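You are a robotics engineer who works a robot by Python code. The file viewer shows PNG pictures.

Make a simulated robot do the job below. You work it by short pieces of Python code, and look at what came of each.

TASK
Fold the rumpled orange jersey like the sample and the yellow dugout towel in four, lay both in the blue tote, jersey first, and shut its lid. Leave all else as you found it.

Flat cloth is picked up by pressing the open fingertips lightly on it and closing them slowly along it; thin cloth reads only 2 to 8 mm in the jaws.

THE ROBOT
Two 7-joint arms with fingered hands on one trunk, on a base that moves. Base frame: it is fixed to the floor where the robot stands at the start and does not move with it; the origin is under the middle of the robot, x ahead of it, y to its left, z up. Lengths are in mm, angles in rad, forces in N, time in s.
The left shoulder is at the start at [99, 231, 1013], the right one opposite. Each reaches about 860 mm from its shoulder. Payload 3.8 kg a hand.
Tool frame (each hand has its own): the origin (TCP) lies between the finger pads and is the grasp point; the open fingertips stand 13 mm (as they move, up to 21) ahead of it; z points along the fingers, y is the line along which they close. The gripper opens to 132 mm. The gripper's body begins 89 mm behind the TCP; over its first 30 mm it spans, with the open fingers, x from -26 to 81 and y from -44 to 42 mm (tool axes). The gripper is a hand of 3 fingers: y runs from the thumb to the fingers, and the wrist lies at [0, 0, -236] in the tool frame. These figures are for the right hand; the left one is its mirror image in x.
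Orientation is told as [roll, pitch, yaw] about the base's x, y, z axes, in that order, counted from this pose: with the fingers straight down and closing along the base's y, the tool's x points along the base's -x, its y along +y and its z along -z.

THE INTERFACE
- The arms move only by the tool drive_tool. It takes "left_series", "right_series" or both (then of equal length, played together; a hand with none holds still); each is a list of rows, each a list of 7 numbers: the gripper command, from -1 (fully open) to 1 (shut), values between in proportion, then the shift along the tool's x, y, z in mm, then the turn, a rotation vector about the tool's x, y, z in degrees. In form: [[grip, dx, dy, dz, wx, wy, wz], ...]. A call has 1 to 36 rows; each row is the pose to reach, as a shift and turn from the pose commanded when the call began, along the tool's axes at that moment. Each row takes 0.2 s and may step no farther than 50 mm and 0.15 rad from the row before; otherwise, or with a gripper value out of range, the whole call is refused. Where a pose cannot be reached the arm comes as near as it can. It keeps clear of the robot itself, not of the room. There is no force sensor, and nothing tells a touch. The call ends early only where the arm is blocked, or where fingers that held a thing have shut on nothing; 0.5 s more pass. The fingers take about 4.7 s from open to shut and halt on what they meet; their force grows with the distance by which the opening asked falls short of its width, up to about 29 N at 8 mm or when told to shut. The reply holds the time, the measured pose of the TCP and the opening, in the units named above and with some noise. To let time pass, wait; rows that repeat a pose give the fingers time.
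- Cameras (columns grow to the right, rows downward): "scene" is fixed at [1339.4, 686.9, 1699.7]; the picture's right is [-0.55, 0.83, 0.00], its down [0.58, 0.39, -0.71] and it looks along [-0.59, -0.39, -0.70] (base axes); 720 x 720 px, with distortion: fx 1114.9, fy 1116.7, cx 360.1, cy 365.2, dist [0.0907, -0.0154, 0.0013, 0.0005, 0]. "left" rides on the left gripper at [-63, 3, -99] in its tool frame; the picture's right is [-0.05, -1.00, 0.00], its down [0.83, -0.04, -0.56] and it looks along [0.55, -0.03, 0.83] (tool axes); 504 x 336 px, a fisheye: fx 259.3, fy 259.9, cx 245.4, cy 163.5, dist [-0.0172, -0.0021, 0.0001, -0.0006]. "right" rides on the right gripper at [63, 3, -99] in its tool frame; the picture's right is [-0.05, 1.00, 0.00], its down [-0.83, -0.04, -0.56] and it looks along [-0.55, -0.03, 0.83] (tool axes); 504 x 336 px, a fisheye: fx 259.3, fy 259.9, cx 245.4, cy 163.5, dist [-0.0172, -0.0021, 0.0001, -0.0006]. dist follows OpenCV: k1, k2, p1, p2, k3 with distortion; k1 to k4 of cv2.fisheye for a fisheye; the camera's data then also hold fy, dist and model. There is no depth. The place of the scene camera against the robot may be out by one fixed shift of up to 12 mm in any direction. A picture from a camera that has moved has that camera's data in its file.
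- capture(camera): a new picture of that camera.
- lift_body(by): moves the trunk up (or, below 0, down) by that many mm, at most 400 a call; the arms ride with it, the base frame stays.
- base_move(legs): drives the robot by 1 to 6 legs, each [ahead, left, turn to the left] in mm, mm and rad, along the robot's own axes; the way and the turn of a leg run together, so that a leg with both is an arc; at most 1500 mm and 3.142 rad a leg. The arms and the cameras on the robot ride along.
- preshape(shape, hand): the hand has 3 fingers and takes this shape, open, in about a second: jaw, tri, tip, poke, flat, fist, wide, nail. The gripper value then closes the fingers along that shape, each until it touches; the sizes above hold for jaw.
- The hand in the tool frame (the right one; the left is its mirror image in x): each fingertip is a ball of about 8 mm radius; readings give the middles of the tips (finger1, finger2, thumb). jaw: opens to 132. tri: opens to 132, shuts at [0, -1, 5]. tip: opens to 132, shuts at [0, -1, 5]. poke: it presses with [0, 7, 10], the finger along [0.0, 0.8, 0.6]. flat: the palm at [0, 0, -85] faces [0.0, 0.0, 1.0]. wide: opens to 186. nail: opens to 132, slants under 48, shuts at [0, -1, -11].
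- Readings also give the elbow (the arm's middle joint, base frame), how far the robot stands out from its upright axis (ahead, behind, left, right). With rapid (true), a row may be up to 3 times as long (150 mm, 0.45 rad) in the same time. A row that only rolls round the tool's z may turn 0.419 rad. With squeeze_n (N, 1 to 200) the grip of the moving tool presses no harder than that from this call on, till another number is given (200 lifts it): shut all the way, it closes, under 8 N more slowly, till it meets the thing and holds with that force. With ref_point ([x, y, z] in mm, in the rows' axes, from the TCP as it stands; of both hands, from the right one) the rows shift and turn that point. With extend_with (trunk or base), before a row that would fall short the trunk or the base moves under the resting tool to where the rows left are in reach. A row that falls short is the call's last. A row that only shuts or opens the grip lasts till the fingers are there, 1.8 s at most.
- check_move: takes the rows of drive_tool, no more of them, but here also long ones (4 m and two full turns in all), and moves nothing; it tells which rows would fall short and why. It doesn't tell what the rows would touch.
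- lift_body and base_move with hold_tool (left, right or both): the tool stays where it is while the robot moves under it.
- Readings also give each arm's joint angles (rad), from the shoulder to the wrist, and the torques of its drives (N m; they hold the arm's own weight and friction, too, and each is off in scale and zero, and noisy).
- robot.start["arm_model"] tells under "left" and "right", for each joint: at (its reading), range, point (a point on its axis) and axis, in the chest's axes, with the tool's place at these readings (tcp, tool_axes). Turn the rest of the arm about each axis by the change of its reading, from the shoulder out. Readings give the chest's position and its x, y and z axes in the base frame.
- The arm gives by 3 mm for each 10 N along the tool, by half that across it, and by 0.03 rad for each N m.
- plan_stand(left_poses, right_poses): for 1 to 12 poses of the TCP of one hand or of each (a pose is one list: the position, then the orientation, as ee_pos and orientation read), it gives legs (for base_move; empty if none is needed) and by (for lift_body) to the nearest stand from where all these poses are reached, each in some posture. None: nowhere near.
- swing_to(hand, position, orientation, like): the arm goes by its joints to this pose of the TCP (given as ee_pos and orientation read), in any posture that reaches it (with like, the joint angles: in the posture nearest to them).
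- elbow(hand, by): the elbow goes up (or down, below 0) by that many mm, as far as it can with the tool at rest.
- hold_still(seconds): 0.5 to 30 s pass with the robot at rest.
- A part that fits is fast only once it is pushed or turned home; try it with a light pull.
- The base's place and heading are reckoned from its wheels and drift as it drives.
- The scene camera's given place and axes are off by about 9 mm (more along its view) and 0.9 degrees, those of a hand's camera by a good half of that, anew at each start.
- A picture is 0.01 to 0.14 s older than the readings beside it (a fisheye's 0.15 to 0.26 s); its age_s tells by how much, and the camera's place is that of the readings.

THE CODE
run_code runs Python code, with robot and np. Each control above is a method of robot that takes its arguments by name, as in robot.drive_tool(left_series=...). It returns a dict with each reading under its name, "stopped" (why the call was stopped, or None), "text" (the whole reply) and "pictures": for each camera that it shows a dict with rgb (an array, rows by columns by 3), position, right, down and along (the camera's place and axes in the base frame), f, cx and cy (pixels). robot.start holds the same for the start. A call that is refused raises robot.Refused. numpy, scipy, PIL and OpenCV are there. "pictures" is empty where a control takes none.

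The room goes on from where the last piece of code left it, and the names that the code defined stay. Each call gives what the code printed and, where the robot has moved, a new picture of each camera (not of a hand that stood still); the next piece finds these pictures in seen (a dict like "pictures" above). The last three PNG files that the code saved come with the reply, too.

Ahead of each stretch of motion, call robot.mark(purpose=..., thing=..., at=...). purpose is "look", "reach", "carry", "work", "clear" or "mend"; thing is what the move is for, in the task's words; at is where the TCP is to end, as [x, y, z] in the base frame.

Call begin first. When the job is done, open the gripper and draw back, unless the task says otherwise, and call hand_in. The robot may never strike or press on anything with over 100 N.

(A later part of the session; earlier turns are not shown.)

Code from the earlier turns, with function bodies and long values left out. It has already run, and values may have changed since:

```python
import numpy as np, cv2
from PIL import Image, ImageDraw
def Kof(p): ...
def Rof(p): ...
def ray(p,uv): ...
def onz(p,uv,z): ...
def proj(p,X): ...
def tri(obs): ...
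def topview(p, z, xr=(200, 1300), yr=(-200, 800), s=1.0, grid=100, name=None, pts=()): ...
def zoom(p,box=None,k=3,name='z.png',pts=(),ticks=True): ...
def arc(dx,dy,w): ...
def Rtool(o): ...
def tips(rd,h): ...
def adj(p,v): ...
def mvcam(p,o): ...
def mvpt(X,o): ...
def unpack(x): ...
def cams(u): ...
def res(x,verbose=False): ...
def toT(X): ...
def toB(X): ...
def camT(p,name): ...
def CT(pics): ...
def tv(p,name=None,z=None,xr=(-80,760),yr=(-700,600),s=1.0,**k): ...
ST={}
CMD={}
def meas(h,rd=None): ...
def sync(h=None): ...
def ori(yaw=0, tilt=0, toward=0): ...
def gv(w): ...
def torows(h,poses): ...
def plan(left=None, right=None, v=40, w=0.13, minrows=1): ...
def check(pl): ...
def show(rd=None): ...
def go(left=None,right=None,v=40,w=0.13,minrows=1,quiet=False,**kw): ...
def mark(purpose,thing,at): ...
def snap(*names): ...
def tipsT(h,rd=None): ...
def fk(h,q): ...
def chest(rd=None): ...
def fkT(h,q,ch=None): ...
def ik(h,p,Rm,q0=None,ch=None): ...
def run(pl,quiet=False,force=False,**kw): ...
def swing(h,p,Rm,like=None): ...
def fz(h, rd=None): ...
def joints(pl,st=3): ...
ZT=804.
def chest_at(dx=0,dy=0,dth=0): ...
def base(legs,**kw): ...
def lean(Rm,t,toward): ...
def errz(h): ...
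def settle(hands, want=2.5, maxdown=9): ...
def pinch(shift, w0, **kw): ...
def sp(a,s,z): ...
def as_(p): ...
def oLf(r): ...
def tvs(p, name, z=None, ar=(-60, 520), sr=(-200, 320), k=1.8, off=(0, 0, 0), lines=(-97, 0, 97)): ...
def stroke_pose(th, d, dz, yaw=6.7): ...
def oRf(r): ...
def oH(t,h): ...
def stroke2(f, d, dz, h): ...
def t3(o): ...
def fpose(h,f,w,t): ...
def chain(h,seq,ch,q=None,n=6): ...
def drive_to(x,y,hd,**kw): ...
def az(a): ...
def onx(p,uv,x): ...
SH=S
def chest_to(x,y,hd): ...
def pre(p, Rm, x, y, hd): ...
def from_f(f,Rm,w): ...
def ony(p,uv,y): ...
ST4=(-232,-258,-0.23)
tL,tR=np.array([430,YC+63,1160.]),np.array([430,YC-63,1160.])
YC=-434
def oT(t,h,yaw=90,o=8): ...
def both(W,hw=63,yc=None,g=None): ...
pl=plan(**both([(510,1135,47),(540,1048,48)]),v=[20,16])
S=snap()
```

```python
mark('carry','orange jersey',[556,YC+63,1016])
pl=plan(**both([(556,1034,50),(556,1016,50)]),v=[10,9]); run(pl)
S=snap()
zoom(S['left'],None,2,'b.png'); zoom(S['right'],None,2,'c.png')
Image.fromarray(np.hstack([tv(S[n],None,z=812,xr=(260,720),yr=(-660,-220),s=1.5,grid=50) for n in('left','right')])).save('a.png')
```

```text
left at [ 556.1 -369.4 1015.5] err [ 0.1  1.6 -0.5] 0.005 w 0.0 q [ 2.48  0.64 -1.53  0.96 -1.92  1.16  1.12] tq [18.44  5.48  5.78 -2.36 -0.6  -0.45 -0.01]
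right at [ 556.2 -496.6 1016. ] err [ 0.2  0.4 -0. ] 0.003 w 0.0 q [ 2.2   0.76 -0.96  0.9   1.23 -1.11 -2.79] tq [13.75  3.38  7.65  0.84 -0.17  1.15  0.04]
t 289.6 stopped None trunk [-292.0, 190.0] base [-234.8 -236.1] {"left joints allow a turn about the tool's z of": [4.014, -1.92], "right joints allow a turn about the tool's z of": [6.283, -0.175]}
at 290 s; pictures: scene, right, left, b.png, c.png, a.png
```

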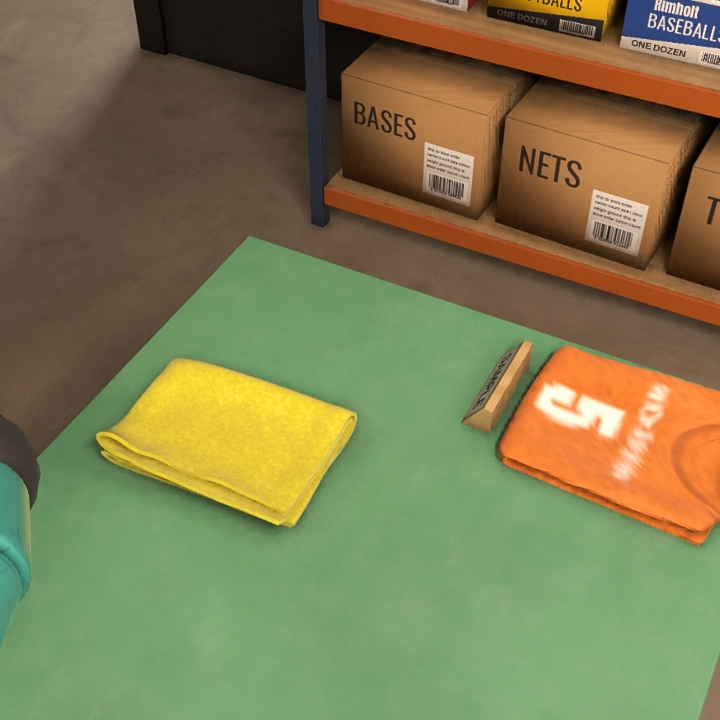

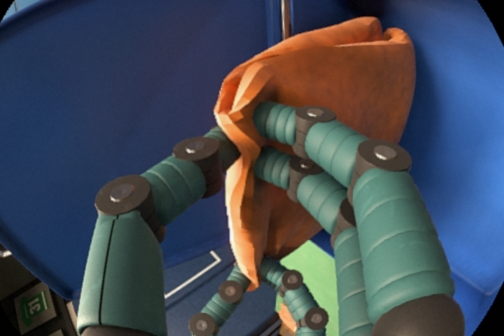

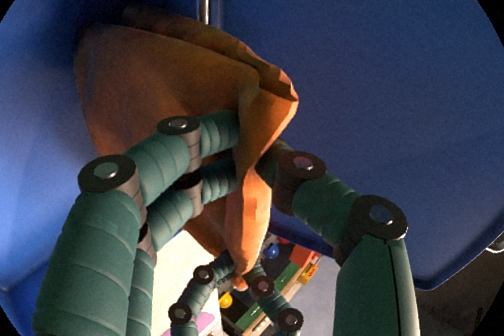

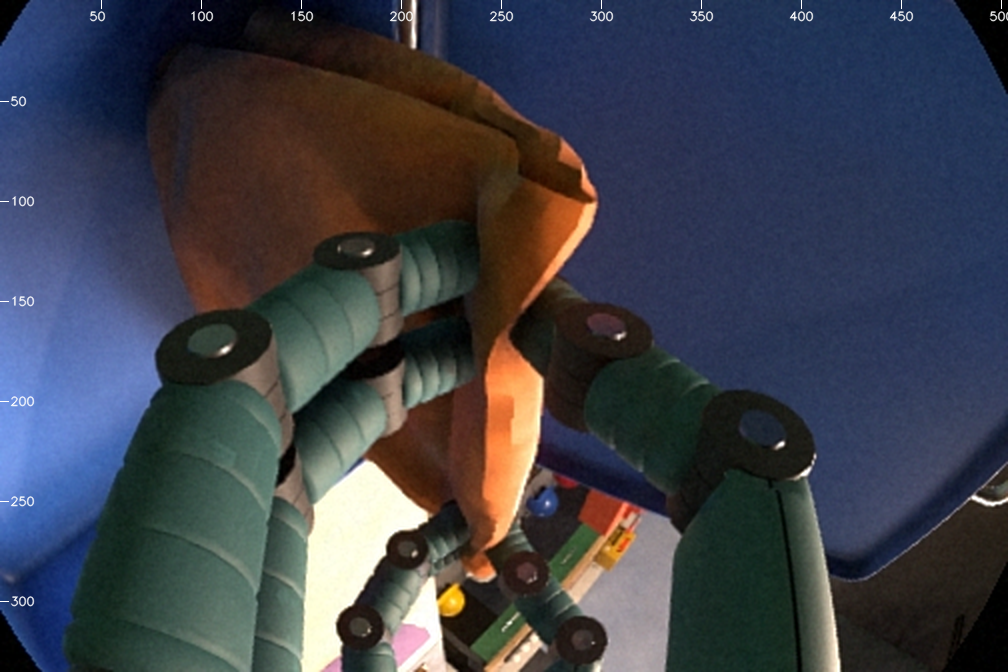

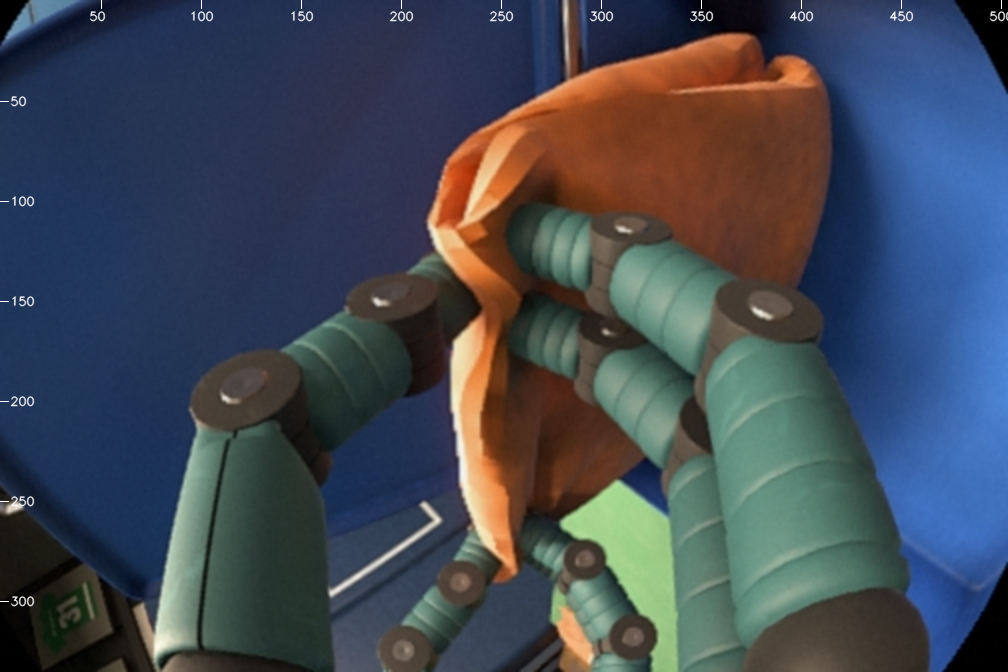

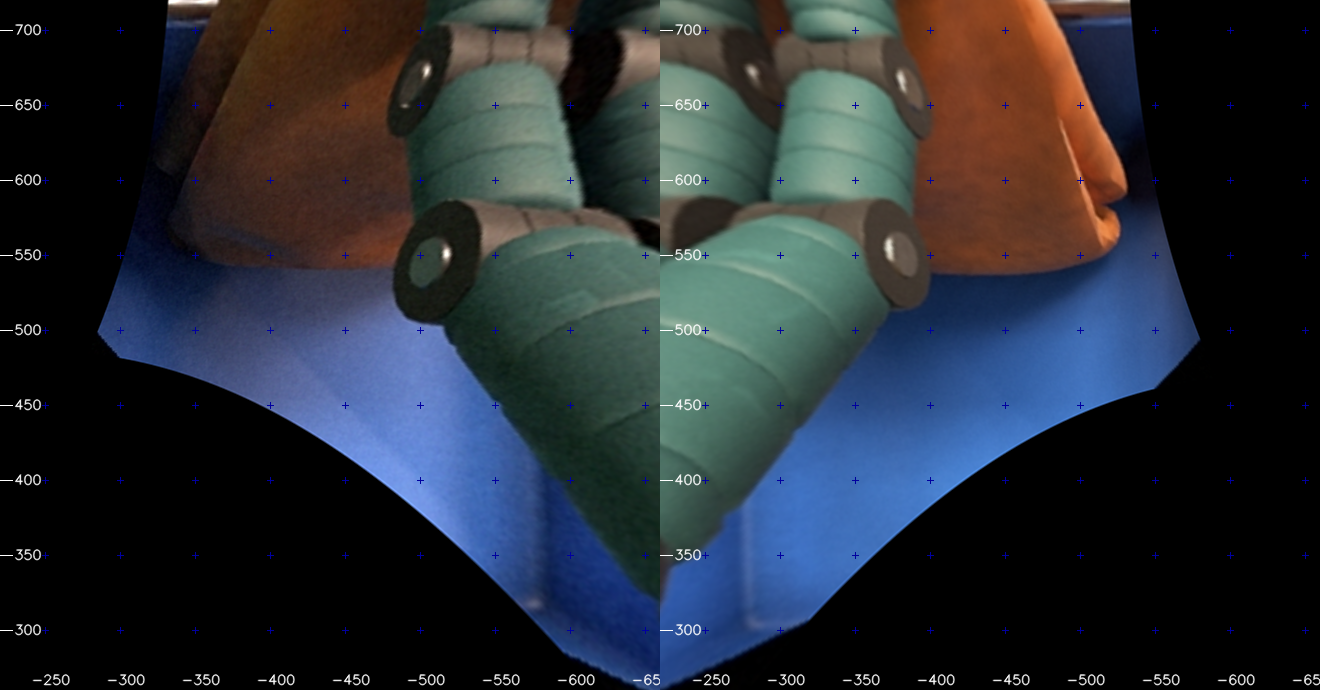

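```python
mark('carry','orange jersey',[370,YC+63,850])
pl=plan(**both([(505,1001,42,8),(445,965,28,7),(397,908,13,6),(374,866,4,5),(370,850,0,5)]),v=[18,20,20,16,10]); print(len(pl['left']),check(pl)); run(pl)
S=snap()
zoom(S['left'],None,2,'b.png'); zoom(S['right'],None,2,'c.png')
Image.fromarray(np.hstack([tv(S[n],None,z=818,xr=(260,680),yr=(-640,-240),s=1.6,grid=50) for n in('left','right')])).save('a.png')
```

```text
15 every row is in reach
left fingertips at the last pose, as now bent (base frame): [[1288.0, 385.0, 843.0], [1312.0, 388.0, 846.0], [1298.0, 405.0, 845.0]]
right fingertips at the last pose, as now bent (base frame): [[1437.0, 400.0, 845.0], [1413.0, 399.0, 846.0], [1423.0, 418.0, 845.0]]
left at [ 369.5 -370.9  850. ] err [-0.5  0.1 -0. ] 0.008 w 0.0 q [ 2.29  0.63 -1.41  1.09 -1.34  1.54  1.18] tq [17.23  5.16  6.93 -1.73  0.01 -0.08 -0.04]
right at [ 369.8 -497.2  850.1] err [-0.2 -0.2  0.1] 0.004 w 0.0 q [ 2.07  0.82 -1.05  1.1   1.56 -1.77 -2.6 ] tq [13.8   4.01  8.28  0.4  -0.01  0.14  0.04]
t 293.4 stopped None trunk [-292.0, 190.0] base [-234.8 -236.1] {"left joints allow a turn about the tool's z of": [4.189, -1.92], "right joints allow a turn about the tool's z of": [5.585, -0.349]}
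at 294 s; pictures: scene, right, left, b.png, c.png, a.png
```

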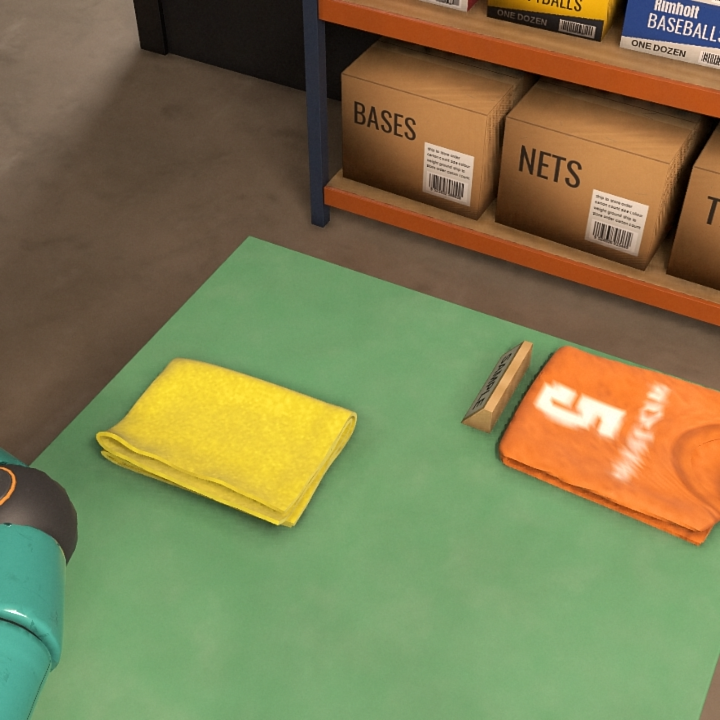

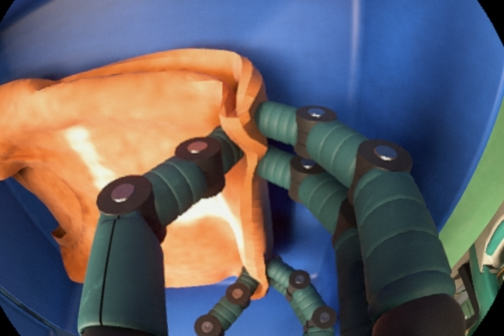

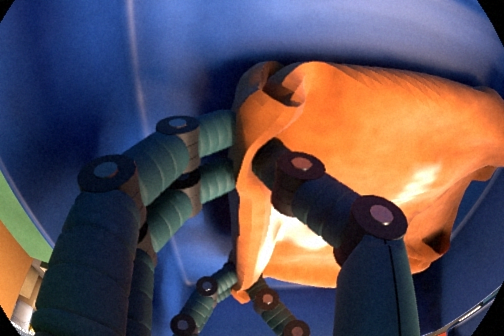

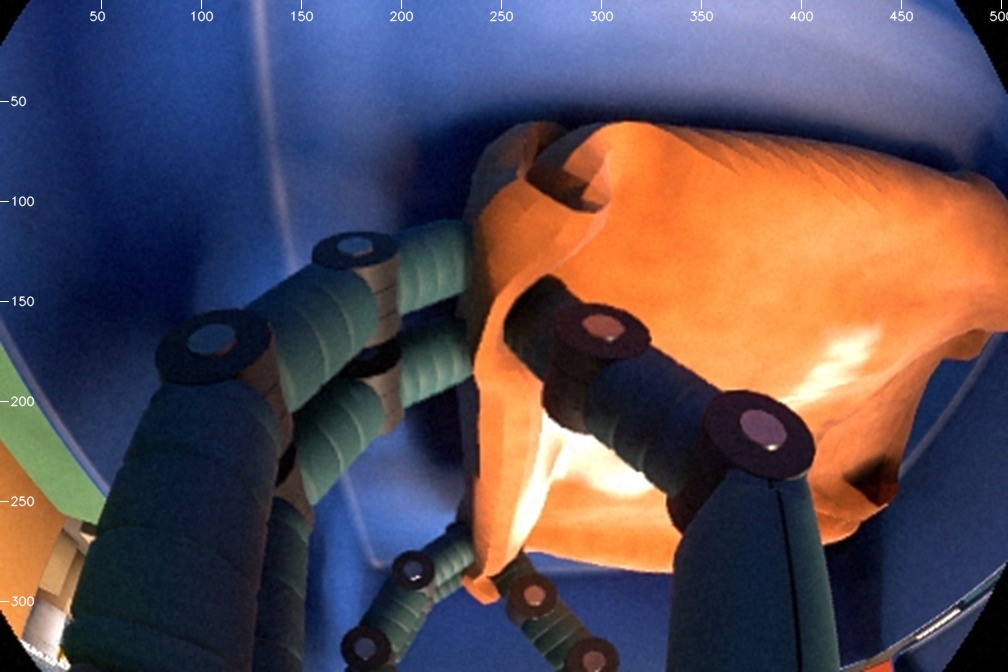

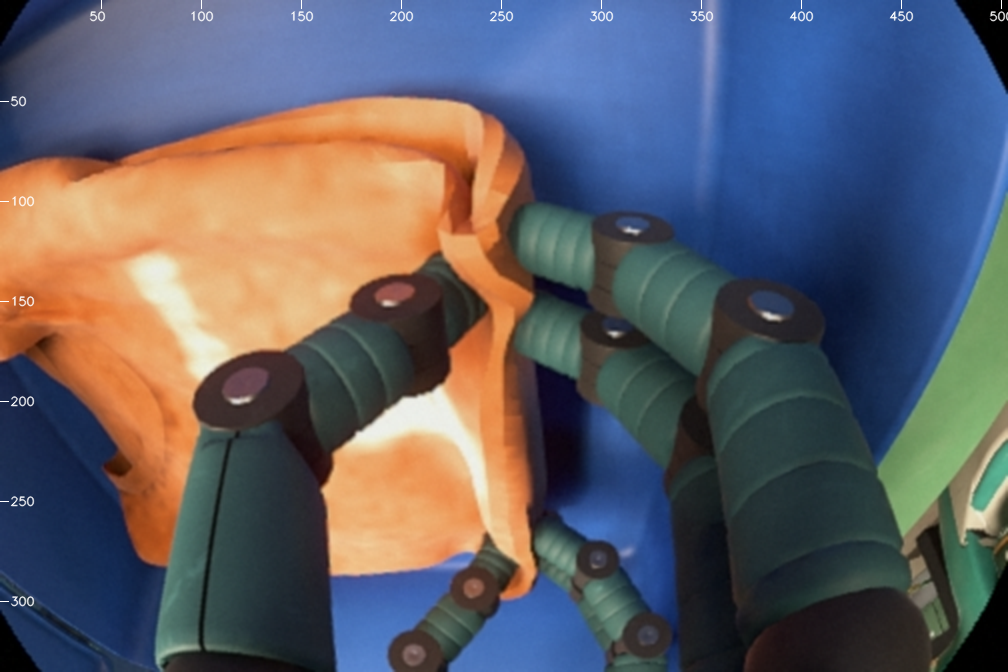

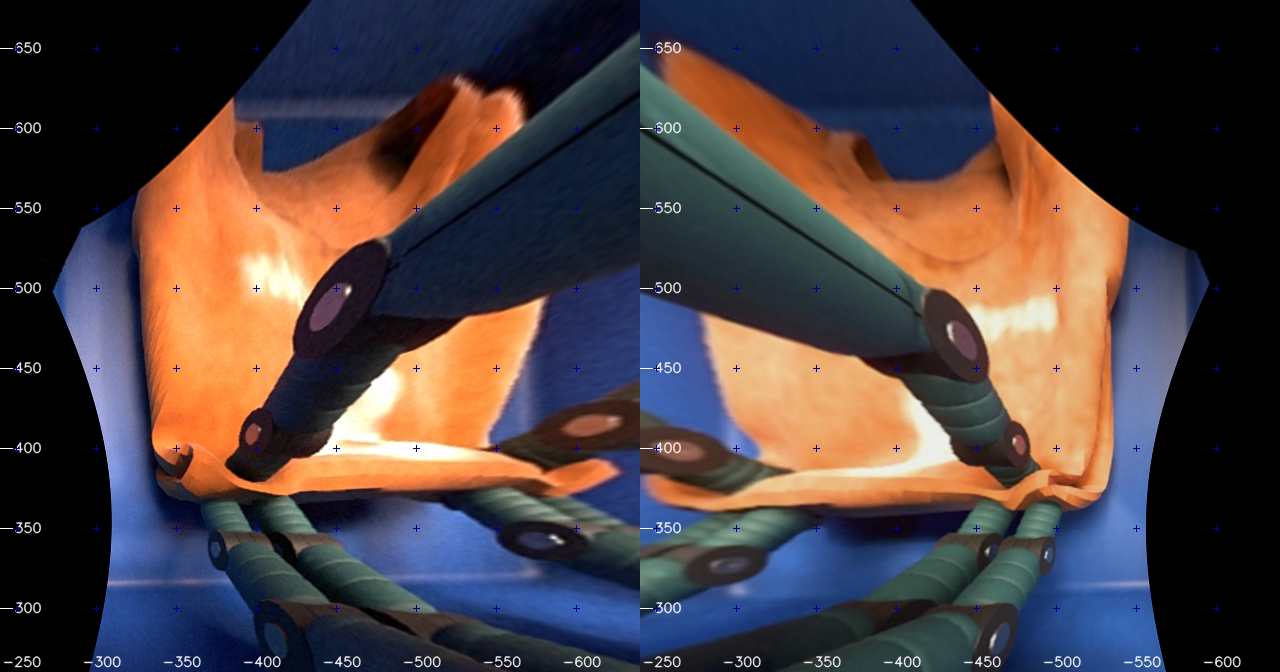

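```python
for n,us in(('left',[(0,162),(30,212),(52,250)]),('right',[(502,72),(470,165),(440,222)])): print(n,[onz(S[n],u,902).round(0).tolist() for u in us])
p,Rm=meas('right'); o=Rm.T@(np.array(S['right']['position'])-p)
for u in [(318,113),(391,152)]:
    d=Rm.T@ray(S['right'],u)[0]; print('joint in tool',(o+d*(22-o[0])/d[0]).round(1))
for u in [(196,146),(123,192)]:
    d=Rm.T@ray(S['right'],u)[0]; print('thumb joint in tool',(o+d*(10-o[0])/d[0]).round(1))
```

```text
left [[306.0, -336.0, 902.0], [306.0, -356.0, 902.0], [303.0, -379.0, 902.0]]
right [[307.0, -552.0, 902.0], [307.0, -524.0, 902.0], [306.0, -499.0, 902.0]]
joint in tool [ 22.   23.9 -18. ]
joint in tool [ 22.   38.4 -44.6]
thumb joint in tool [ 10.  -20.  -14.9]
thumb joint in tool [ 10.  -39.9 -40.8]
at 294 s; pictures: none, as the robot has not moved
```

```python
mark('carry','orange jersey',[356,YC+63,835])
run(plan(**both([(356,835,-10,5)]),v=8),quiet=True)
mark('clear','orange jersey',[375,YC+75,960])
pl={h:[(np.array([356+w/2,YC+sg*63,835+dz]),oT(-10,h,90,5),gv(w)) for w,dz in [(7,0),(13,-1),(19,-1),(24,-1),(24,-1)]] for h,sg in(('left',1),('right',-1))}
run(pl,quiet=True)
S0=snap('left','right')
pl=plan(left=[((369,YC+63,865),oT(-6,'left',90,5)),((385,YC+80,965),oT(12,'left'),gv(40))],right=[((369,YC-63,865),oT(-6,'right',90,5)),((385,YC-80,965),oT(12,'right'),gv(40))],v=[14,30]); run(pl)
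S=snap(); SF=S
zoom(S['left'],None,2,'b.png'); zoom(S['right'],None,2,'c.png')
Image.fromarray(np.hstack([tv(S[n],None,z=825,xr=(260,680),yr=(-640,-240),s=1.6,grid=50) for n in('left','right')])).save('a.png')
```

```text
left at [ 385.  -353.7  965.2] err [0.  0.3 0.2] 0.006 w 38.3 q [ 2.45  0.75 -1.37  1.2  -1.41  1.57  1.21] tq [17.44  4.61  6.89 -2.38  0.   -0.05 -0.01]
right at [ 385.4 -513.7  965.4] err [0.4 0.3 0.4] 0.006 w 40.6 q [ 2.18  0.9  -0.95  1.12  1.54 -1.77 -2.63] tq [12.95  3.13  7.84  0.56 -0.03  0.37  0.03]
t 299.3 stopped None trunk [-292.0, 190.0] base [-234.8 -236.1] {"left joints allow a turn about the tool's z of": [4.189, -1.745], "right joints allow a turn about the tool's z of": [5.585, -0.349]}
at 299 s; pictures: scene, right, left, b.png, c.png, a.png
```

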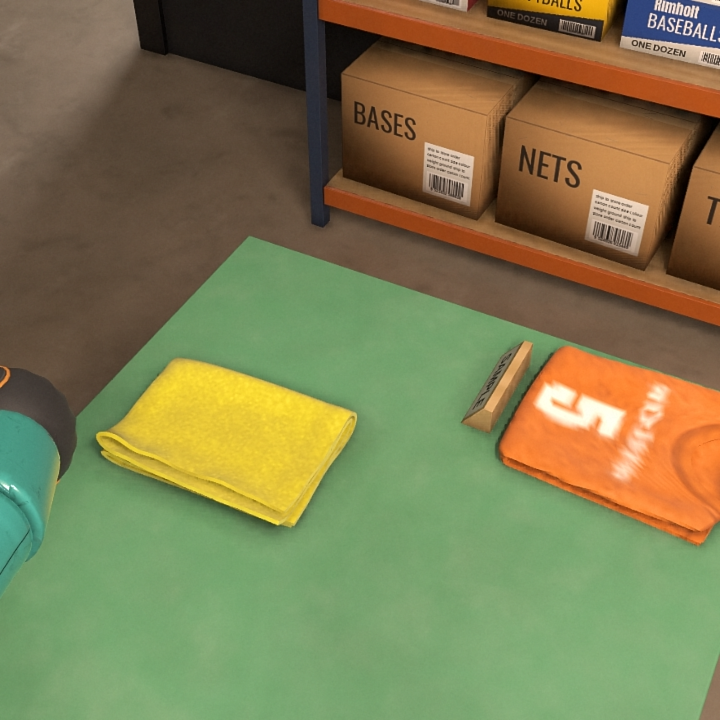

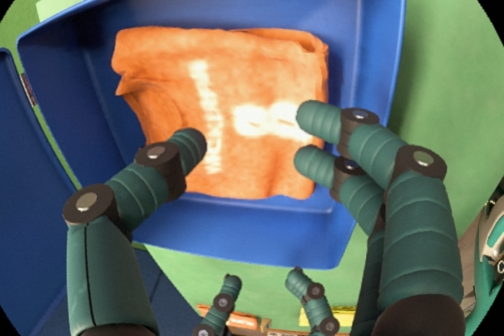

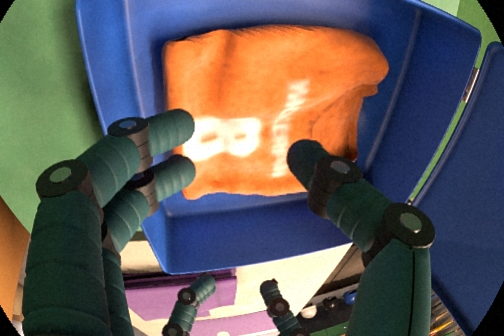

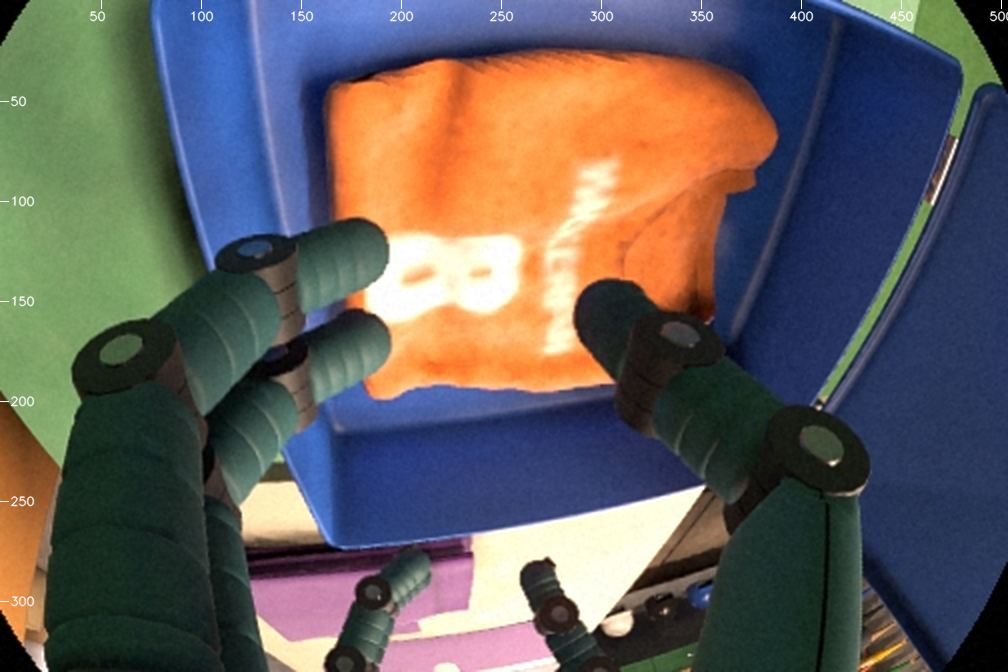

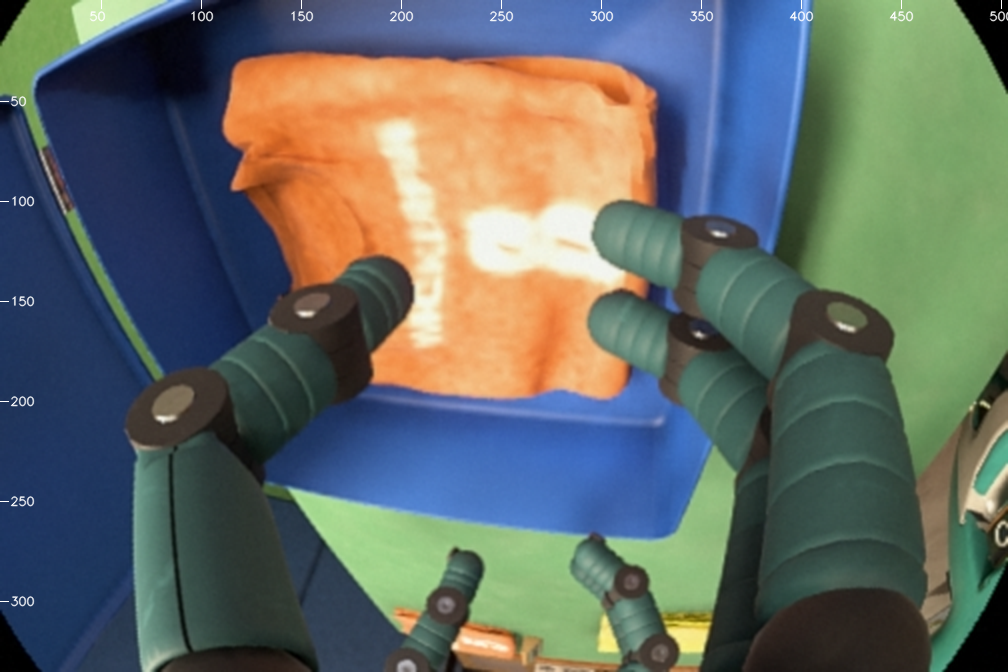

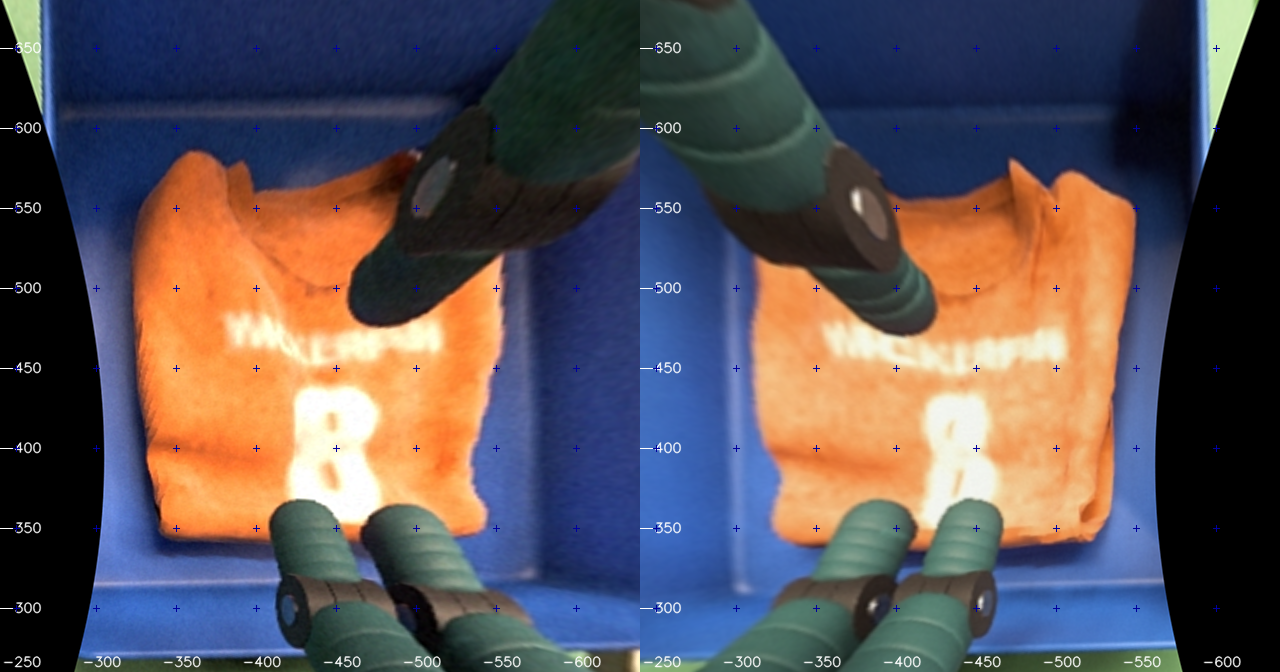

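```python
ST5=(-262,110,0.0)
tL,tR=np.array([252,296,900.]),np.array([92,292,900.])
pL,RL=pre(tL,ori(0,8,270),*ST5); pR,RR=pre(tR,ori(0,8,270),*ST5); print(pL,pR)
mark('reach','yellow dugout towel',tL)
pl=plan(left=[((360,-250,965),ori(42,7,300),gv(40)),(pL,RL)],right=[((225,-345,965),ori(42,7,30),gv(40)),(pR,RR)],v=45,w=0.14)
print([round(np.linalg.norm(a[0]-b[0])) for a,b in zip(pl['left'],pl['right'])],check(pl)); joints(pl,4)
print([p.round().tolist() for p,_,_ in pl['left']]); print([p.round().tolist() for p,_,_ in pl['right']])
```

```text
[ 306.6 -161.4  900. ] [ 149.3 -131.9  900. ]
[155, 155, 156, 159, 162, 165, 165, 165, 166, 166, 165, 164, 162, 160] every row is in reach
left fingertips at the last pose, as now bent (base frame): [[1072.0, 321.0, 890.0], [1070.0, 297.0, 891.0], [1127.0, 304.0, 899.0]]
right fingertips at the last pose, as now bent (base frame): [[1058.0, 138.0, 891.0], [1060.0, 162.0, 891.0], [1115.0, 144.0, 900.0]]
left [ 372.  -287.9  965. ] [2.4, 0.92, -1.32, 1.34, -1.34, 1.65, 0.68] 0.0
left [ 352.4 -231.3  961.8] [2.34, 1.07, -1.26, 1.48, -1.28, 1.71, 0.18] 0.0
left [ 323.9 -182.5  926. ] [2.22, 1.25, -1.2, 1.7, -1.25, 1.67, -0.31] 0.0
left [ 306.6 -161.4  900. ] [2.14, 1.33, -1.18, 1.8, -1.24, 1.63, -0.56] 0.0
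right [ 274.6 -413.9  965. ] [2.19, 0.92, -0.93, 1.64, 1.68, -1.85, -1.6] 0.0
right [ 205.2 -306.7  961.8] [2.32, 0.7, -1.02, 1.73, 1.79, -1.86, -0.73] 0.0
right [ 160.2 -192.   926. ] [2.45, 0.34, -1.16, 1.54, 1.83, -1.83, -0.05] 0.0
right [ 149.3 -131.9  900. ] [2.49, 0.14, -1.22, 1.31, 1.84, -1.81, 0.17] 0.0
[[383.0, -337.0, 965.0], [379.0, -320.0, 965.0], [376.0, -304.0, 965.0], [372.0, -288.0, 965.0], [368.0, -273.0, 965.0], [363.0, -258.0, 965.0], [358.0, -245.0, 965.0], [352.0, -231.0, 962.0], [346.0, -218.0, 956.0], [339.0, -206.0, 948.0], [332.0, -194.0, 938.0], [324.0, -183.0, 926.0], [315.0, -172.0, 913.0], [307.0, -161.0, 900.0]]
[[355.0, -490.0, 965.0], [326.0, -465.0, 965.0], [299.0, -440.0, 965.0], [275.0, -414.0, 965.0], [253.0, -388.0, 965.0], [234.0, -361.0, 965.0], [219.0, -334.0, 965.0], [205.0, -307.0, 962.0], [192.0, -279.0, 956.0], [180.0, -250.0, 948.0], [169.0, -221.0, 938.0], [160.0, -192.0, 926.0], [154.0, -162.0, 913.0], [149.0, -132.0, 900.0]]
at 299 s; pictures: scene
```

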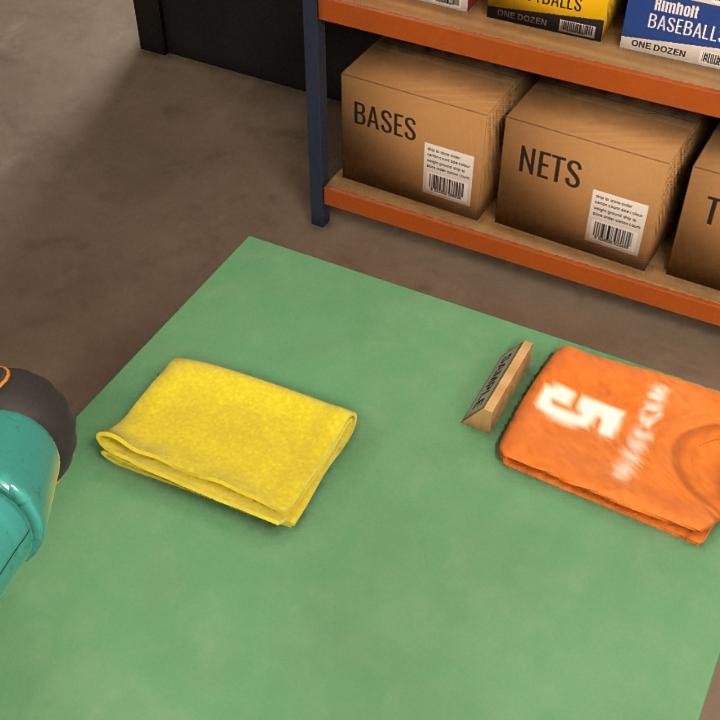

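```python
run(pl,quiet=True)
drive_to(*ST5)
S=snap(); SG=S
Image.fromarray(np.hstack([tv(S[n],None,z=ZT+14,xr=(-20,360),yr=(100,400),s=1.7,grid=50) for n in('left','scene','right')])).save('a.png')
zoom(S['left'],None,2,'b.png'); zoom(S['right'],None,2,'c.png')
```

```text
left at [252.2 292.9 900.2] err [0. 0. 0.] 0.0 w 38.3 q [ 2.15  1.32 -1.18  1.8  -1.23  1.64 -0.56] tq [13.46  3.95  7.13 -2.05  0.12 -0.13  0.01]
right at [ 92.3 288.5 899.3] err [0. 0. 0.] 0.0 w 40.9 q [ 2.6   0.16 -1.36  1.3   1.98 -1.71  0.13] tq [10.45  7.07  8.42 -1.59  0.04 -0.06  0.06]
t 306.4 stopped None trunk [-292.0, 190.0] base [-261.1  104.5] {}
heading T 0.003
at 306 s; pictures: scene, right, left, a.png, b.png, c.png
```

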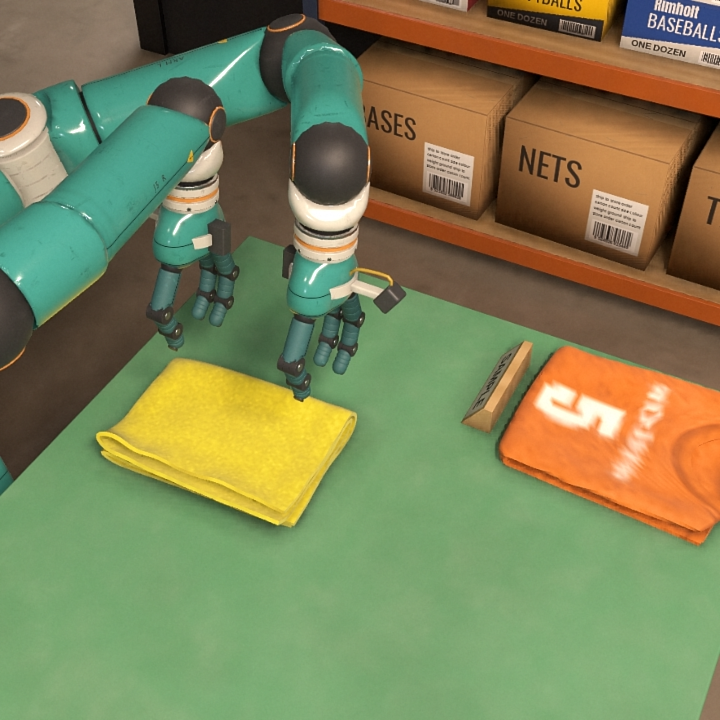

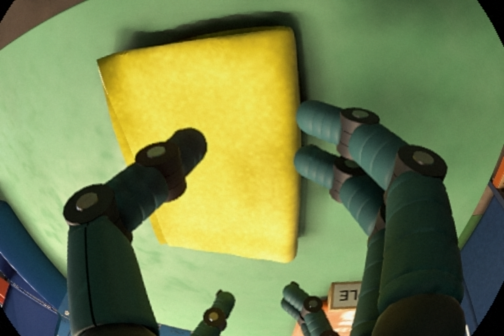

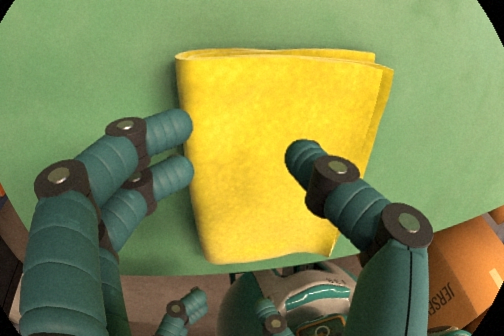

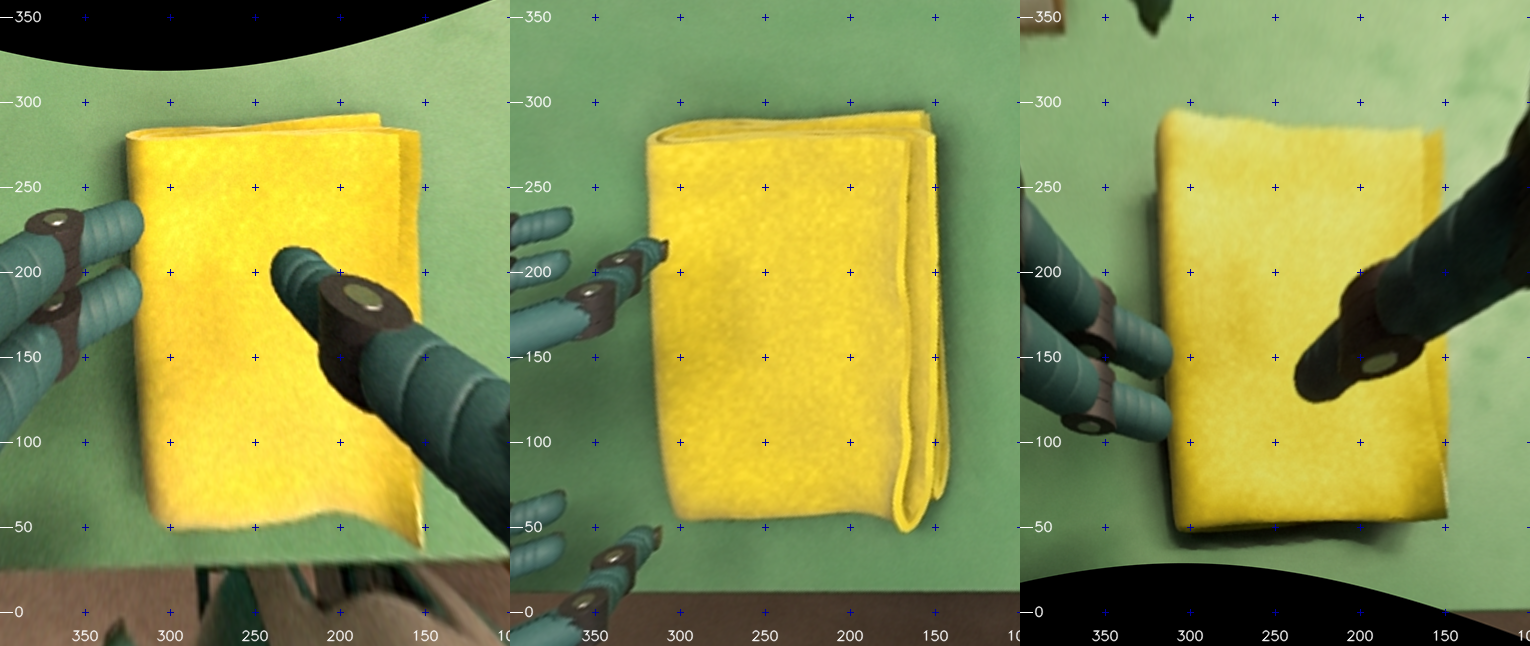

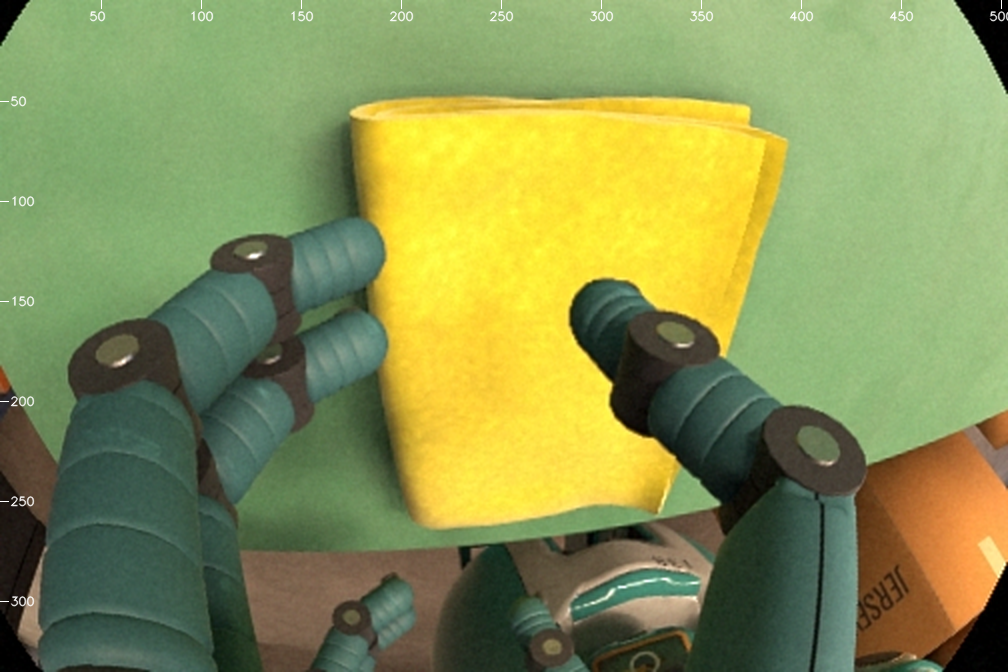

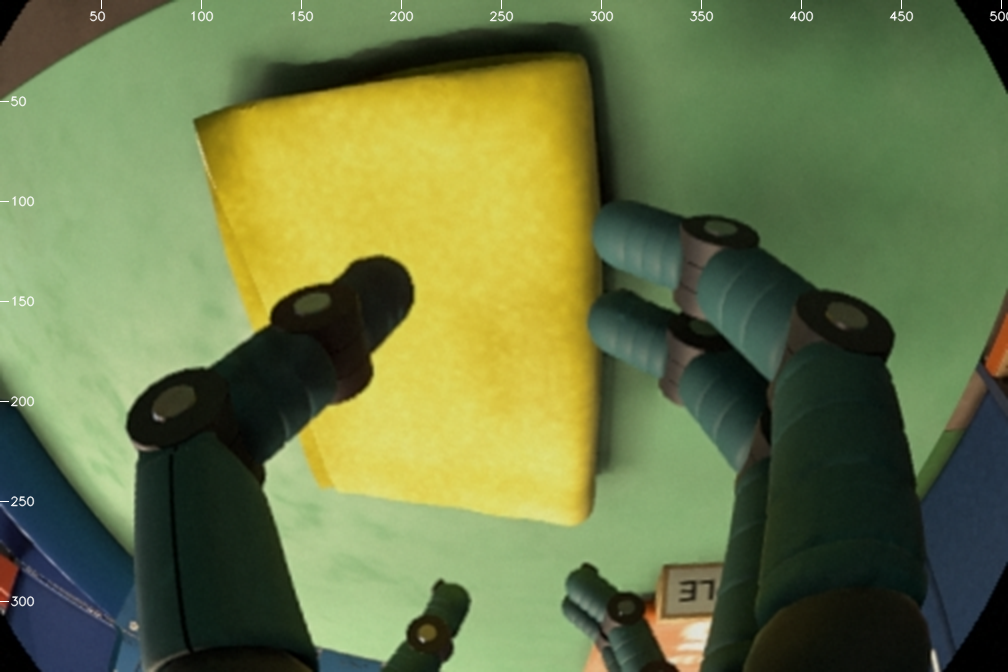

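```python
Rp=ori(3,16,273)
pL=from_f((246,325+12,811),Rp,38); pR=from_f((88,313+12,811),Rp,38); print(pL,pR)
mark('reach','yellow dugout towel',pL)
go(left=[(pL+[0,2,32],Rp,gv(38)),(pL,)],right=[(pR+[0,2,32],Rp,gv(38)),(pR,)],v=[20,11],quiet=True)
settle(['left','right'],2.2,5); show()
S=snap()
zoom(S['scene'],(80,240,420,560),3,'a.png')
zoom(S['left'],None,2,'b.png'); zoom(S['right'],None,2,'c.png')
```

```text
[247.3 312.5 823.5] [ 89.3 300.5 823.5]
give {'left': -0.6, 'right': -0.1} z {'left': np.float64(823.5), 'right': np.float64(823.5)}
give {'left': 1.7, 'right': 1.9} z {'left': np.float64(820.3), 'right': np.float64(820.3)}
left at [247.2 312.5 822. ] err [-0.1 -0.1  1.7] 0.004 w 38.6 q [ 1.92  1.46 -1.17  1.91 -1.26  1.37 -0.62] tq [10.1   5.36  6.53 -0.59  0.06 -0.32 -0.03]
right at [ 89.8 301.4 822.2] err [0.5 0.9 1.9] 0.005 w 36.3 q [ 2.53 -0.01 -1.48  1.16  1.93 -1.71  0.05] tq [ 9.31  6.07  7.05 -1.23  0.06 -0.18  0.08]
t 308.7 stopped None trunk [-292.0, 190.0] base [-261.1  104.7] {"left joints allow a turn about the tool's z of": [2.269, -3.665], "right joints allow a turn about the tool's z of": [3.142, -2.967]}
at 309 s; pictures: scene, right, left, a.png, b.png, c.png
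```

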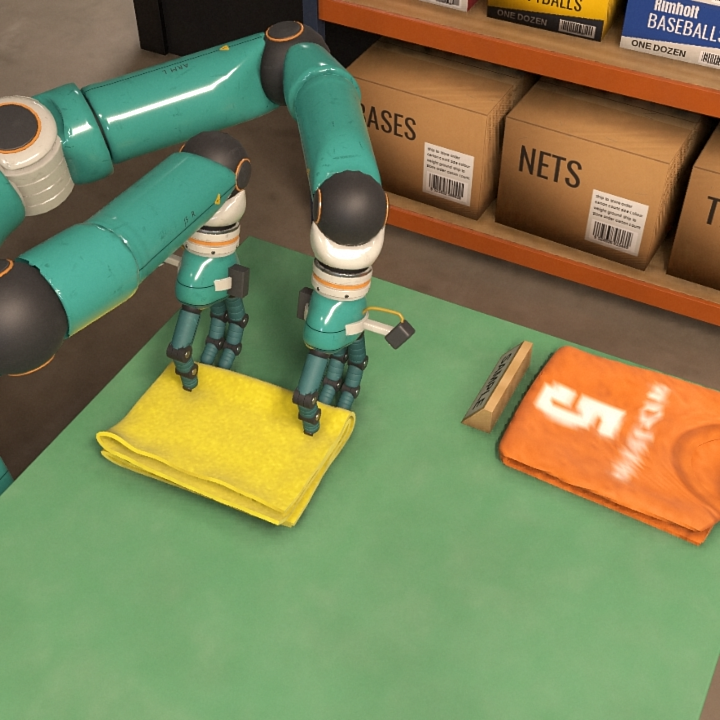

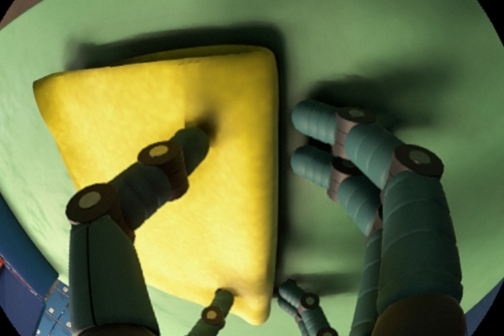

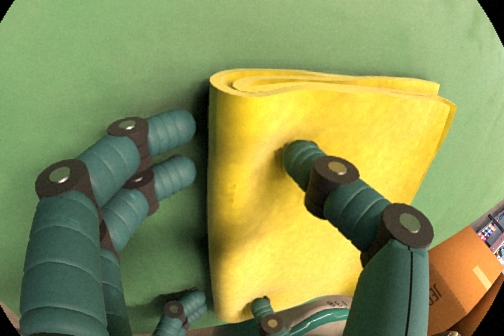

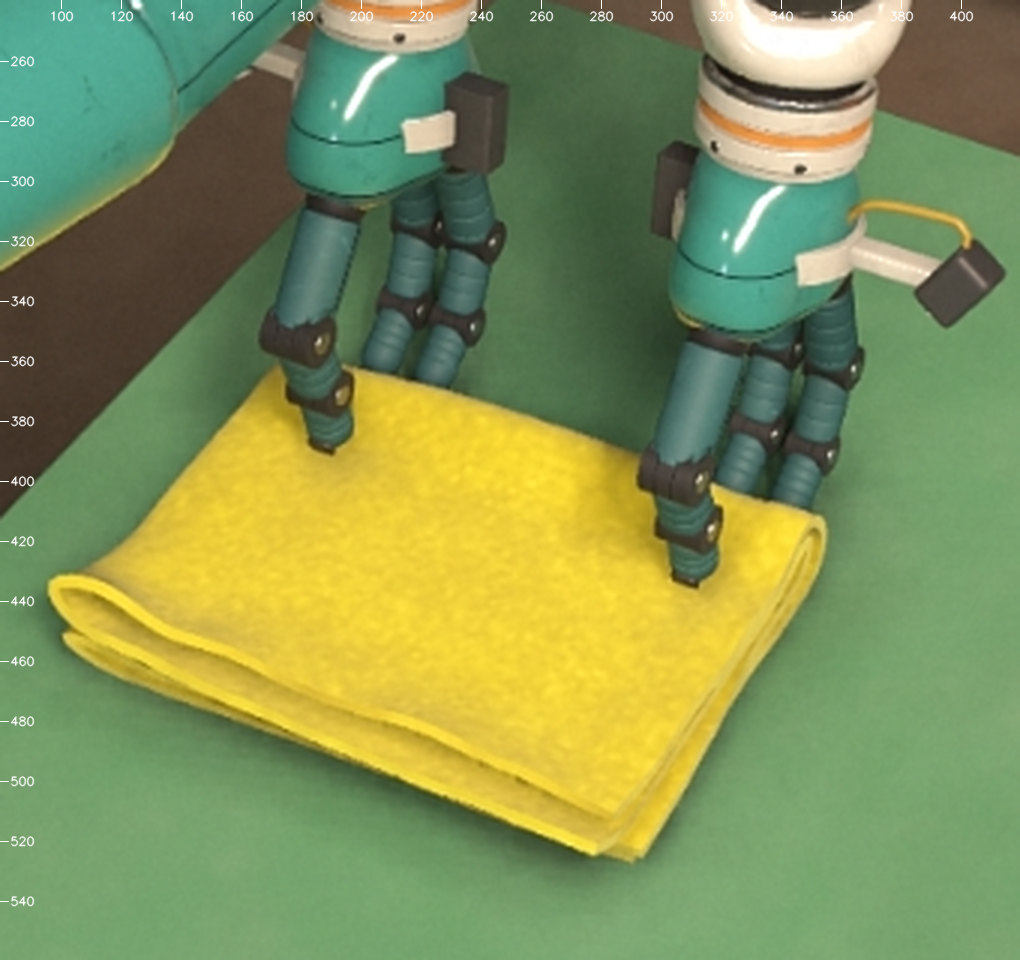

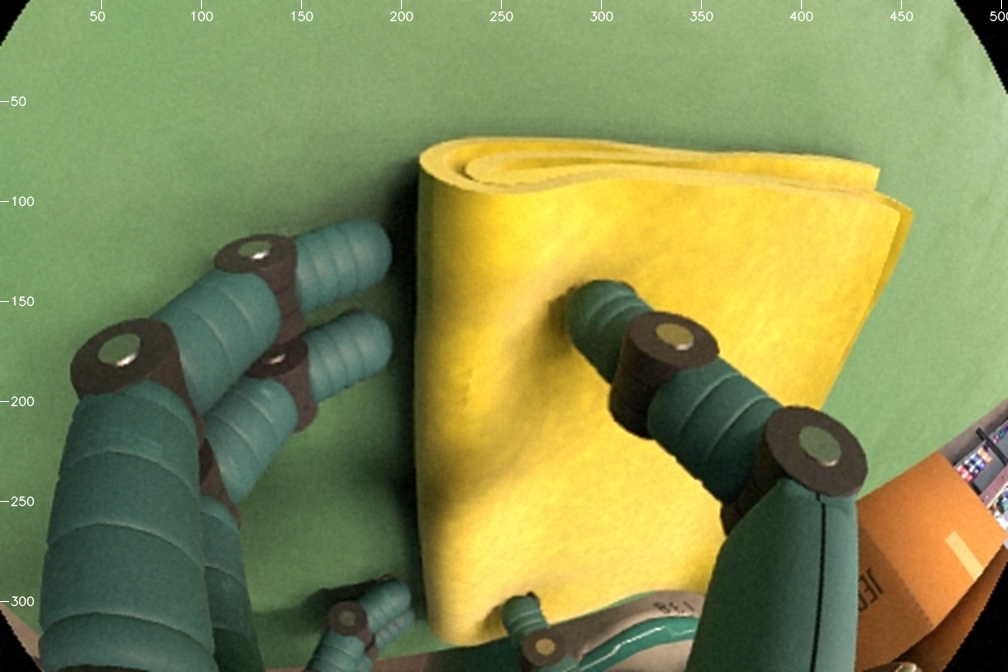

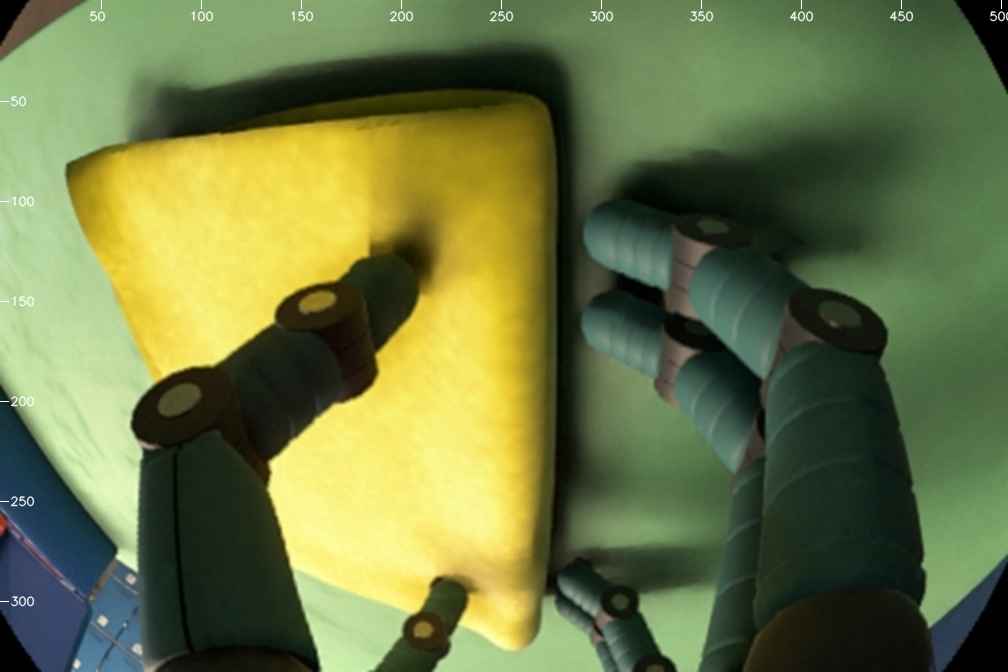

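```python
pinch({'left':az(273)*18,'right':az(273)*18},38)
mark('carry','yellow dugout towel',CMD['left'][0]+az(273)*25+[0,0,70])
pL,pR=CMD['left'][0].copy(),CMD['right'][0].copy()
go(left=[(pL+az(273)*4+[0,0,28],),(pL+az(273)*25+[0,0,70],)],right=[(pR+az(273)*4+[0,0,28],),(pR+az(273)*25+[0,0,70],)],v=[12,20])
S=snap()
zoom(S['scene'],(80,240,420,560),3,'a.png')
zoom(S['left'],None,2,'b.png'); zoom(S['right'],None,2,'c.png')
```

```text
left at [248.2 293.8 822. ] err [-0.  -0.8  1.7] 0.002 w 4.6 q [ 1.94  1.42 -1.19  1.91 -1.27  1.35 -0.58] tq [10.68  5.11  5.74 -1.58 -0.3   0.09  0.03]
right at [ 91.2 282.2 821.5] err [ 1.  -0.4  1.2] 0.006 w 2.6 q [ 2.52  0.05 -1.48  1.26  1.92 -1.7   0.09] tq [ 9.28  5.5   7.43 -0.98  0.31  0.09  0.1 ]
t 311.5 stopped None trunk [-292.0, 190.0] base [-261.1  104.7] {"left joints allow a turn about the tool's z of": [2.443, -3.665], "right joints allow a turn about the tool's z of": [3.142, -3.142]}
left [[-12.0, 2.9, 5.3], [12.1, 3.6, 4.7], [0.0, -18.3, 3.4]]
right [[11.9, 4.1, 5.2], [-12.3, 6.5, 5.1], [0.0, -16.8, 5.3]]
left at [249.  269.9 890.5] err [-0.5  0.3  0.2] 0.005 w 4.6 q [ 2.07  1.35 -1.13  1.85 -1.2   1.5  -0.5 ] tq [12.64  4.2   7.39 -2.36  0.03 -0.45  0.03]
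right at [ 91.6 257.4 890.2] err [ 0.1 -0.2 -0.1] 0.004 w 2.3 q [ 2.6   0.17 -1.4   1.34  2.   -1.79  0.09] tq [10.16  5.75  8.47 -1.93  0.12 -0.32  0.02]
t 313.2 stopped None trunk [-292.0, 190.0] base [-261.   104.8] {"left joints allow a turn about the tool's z of": [2.443, -3.491], "right joints allow a turn about the tool's z of": [3.142, -3.142]}
at 313 s; pictures: scene, right, left, a.png, b.png, c.png
```

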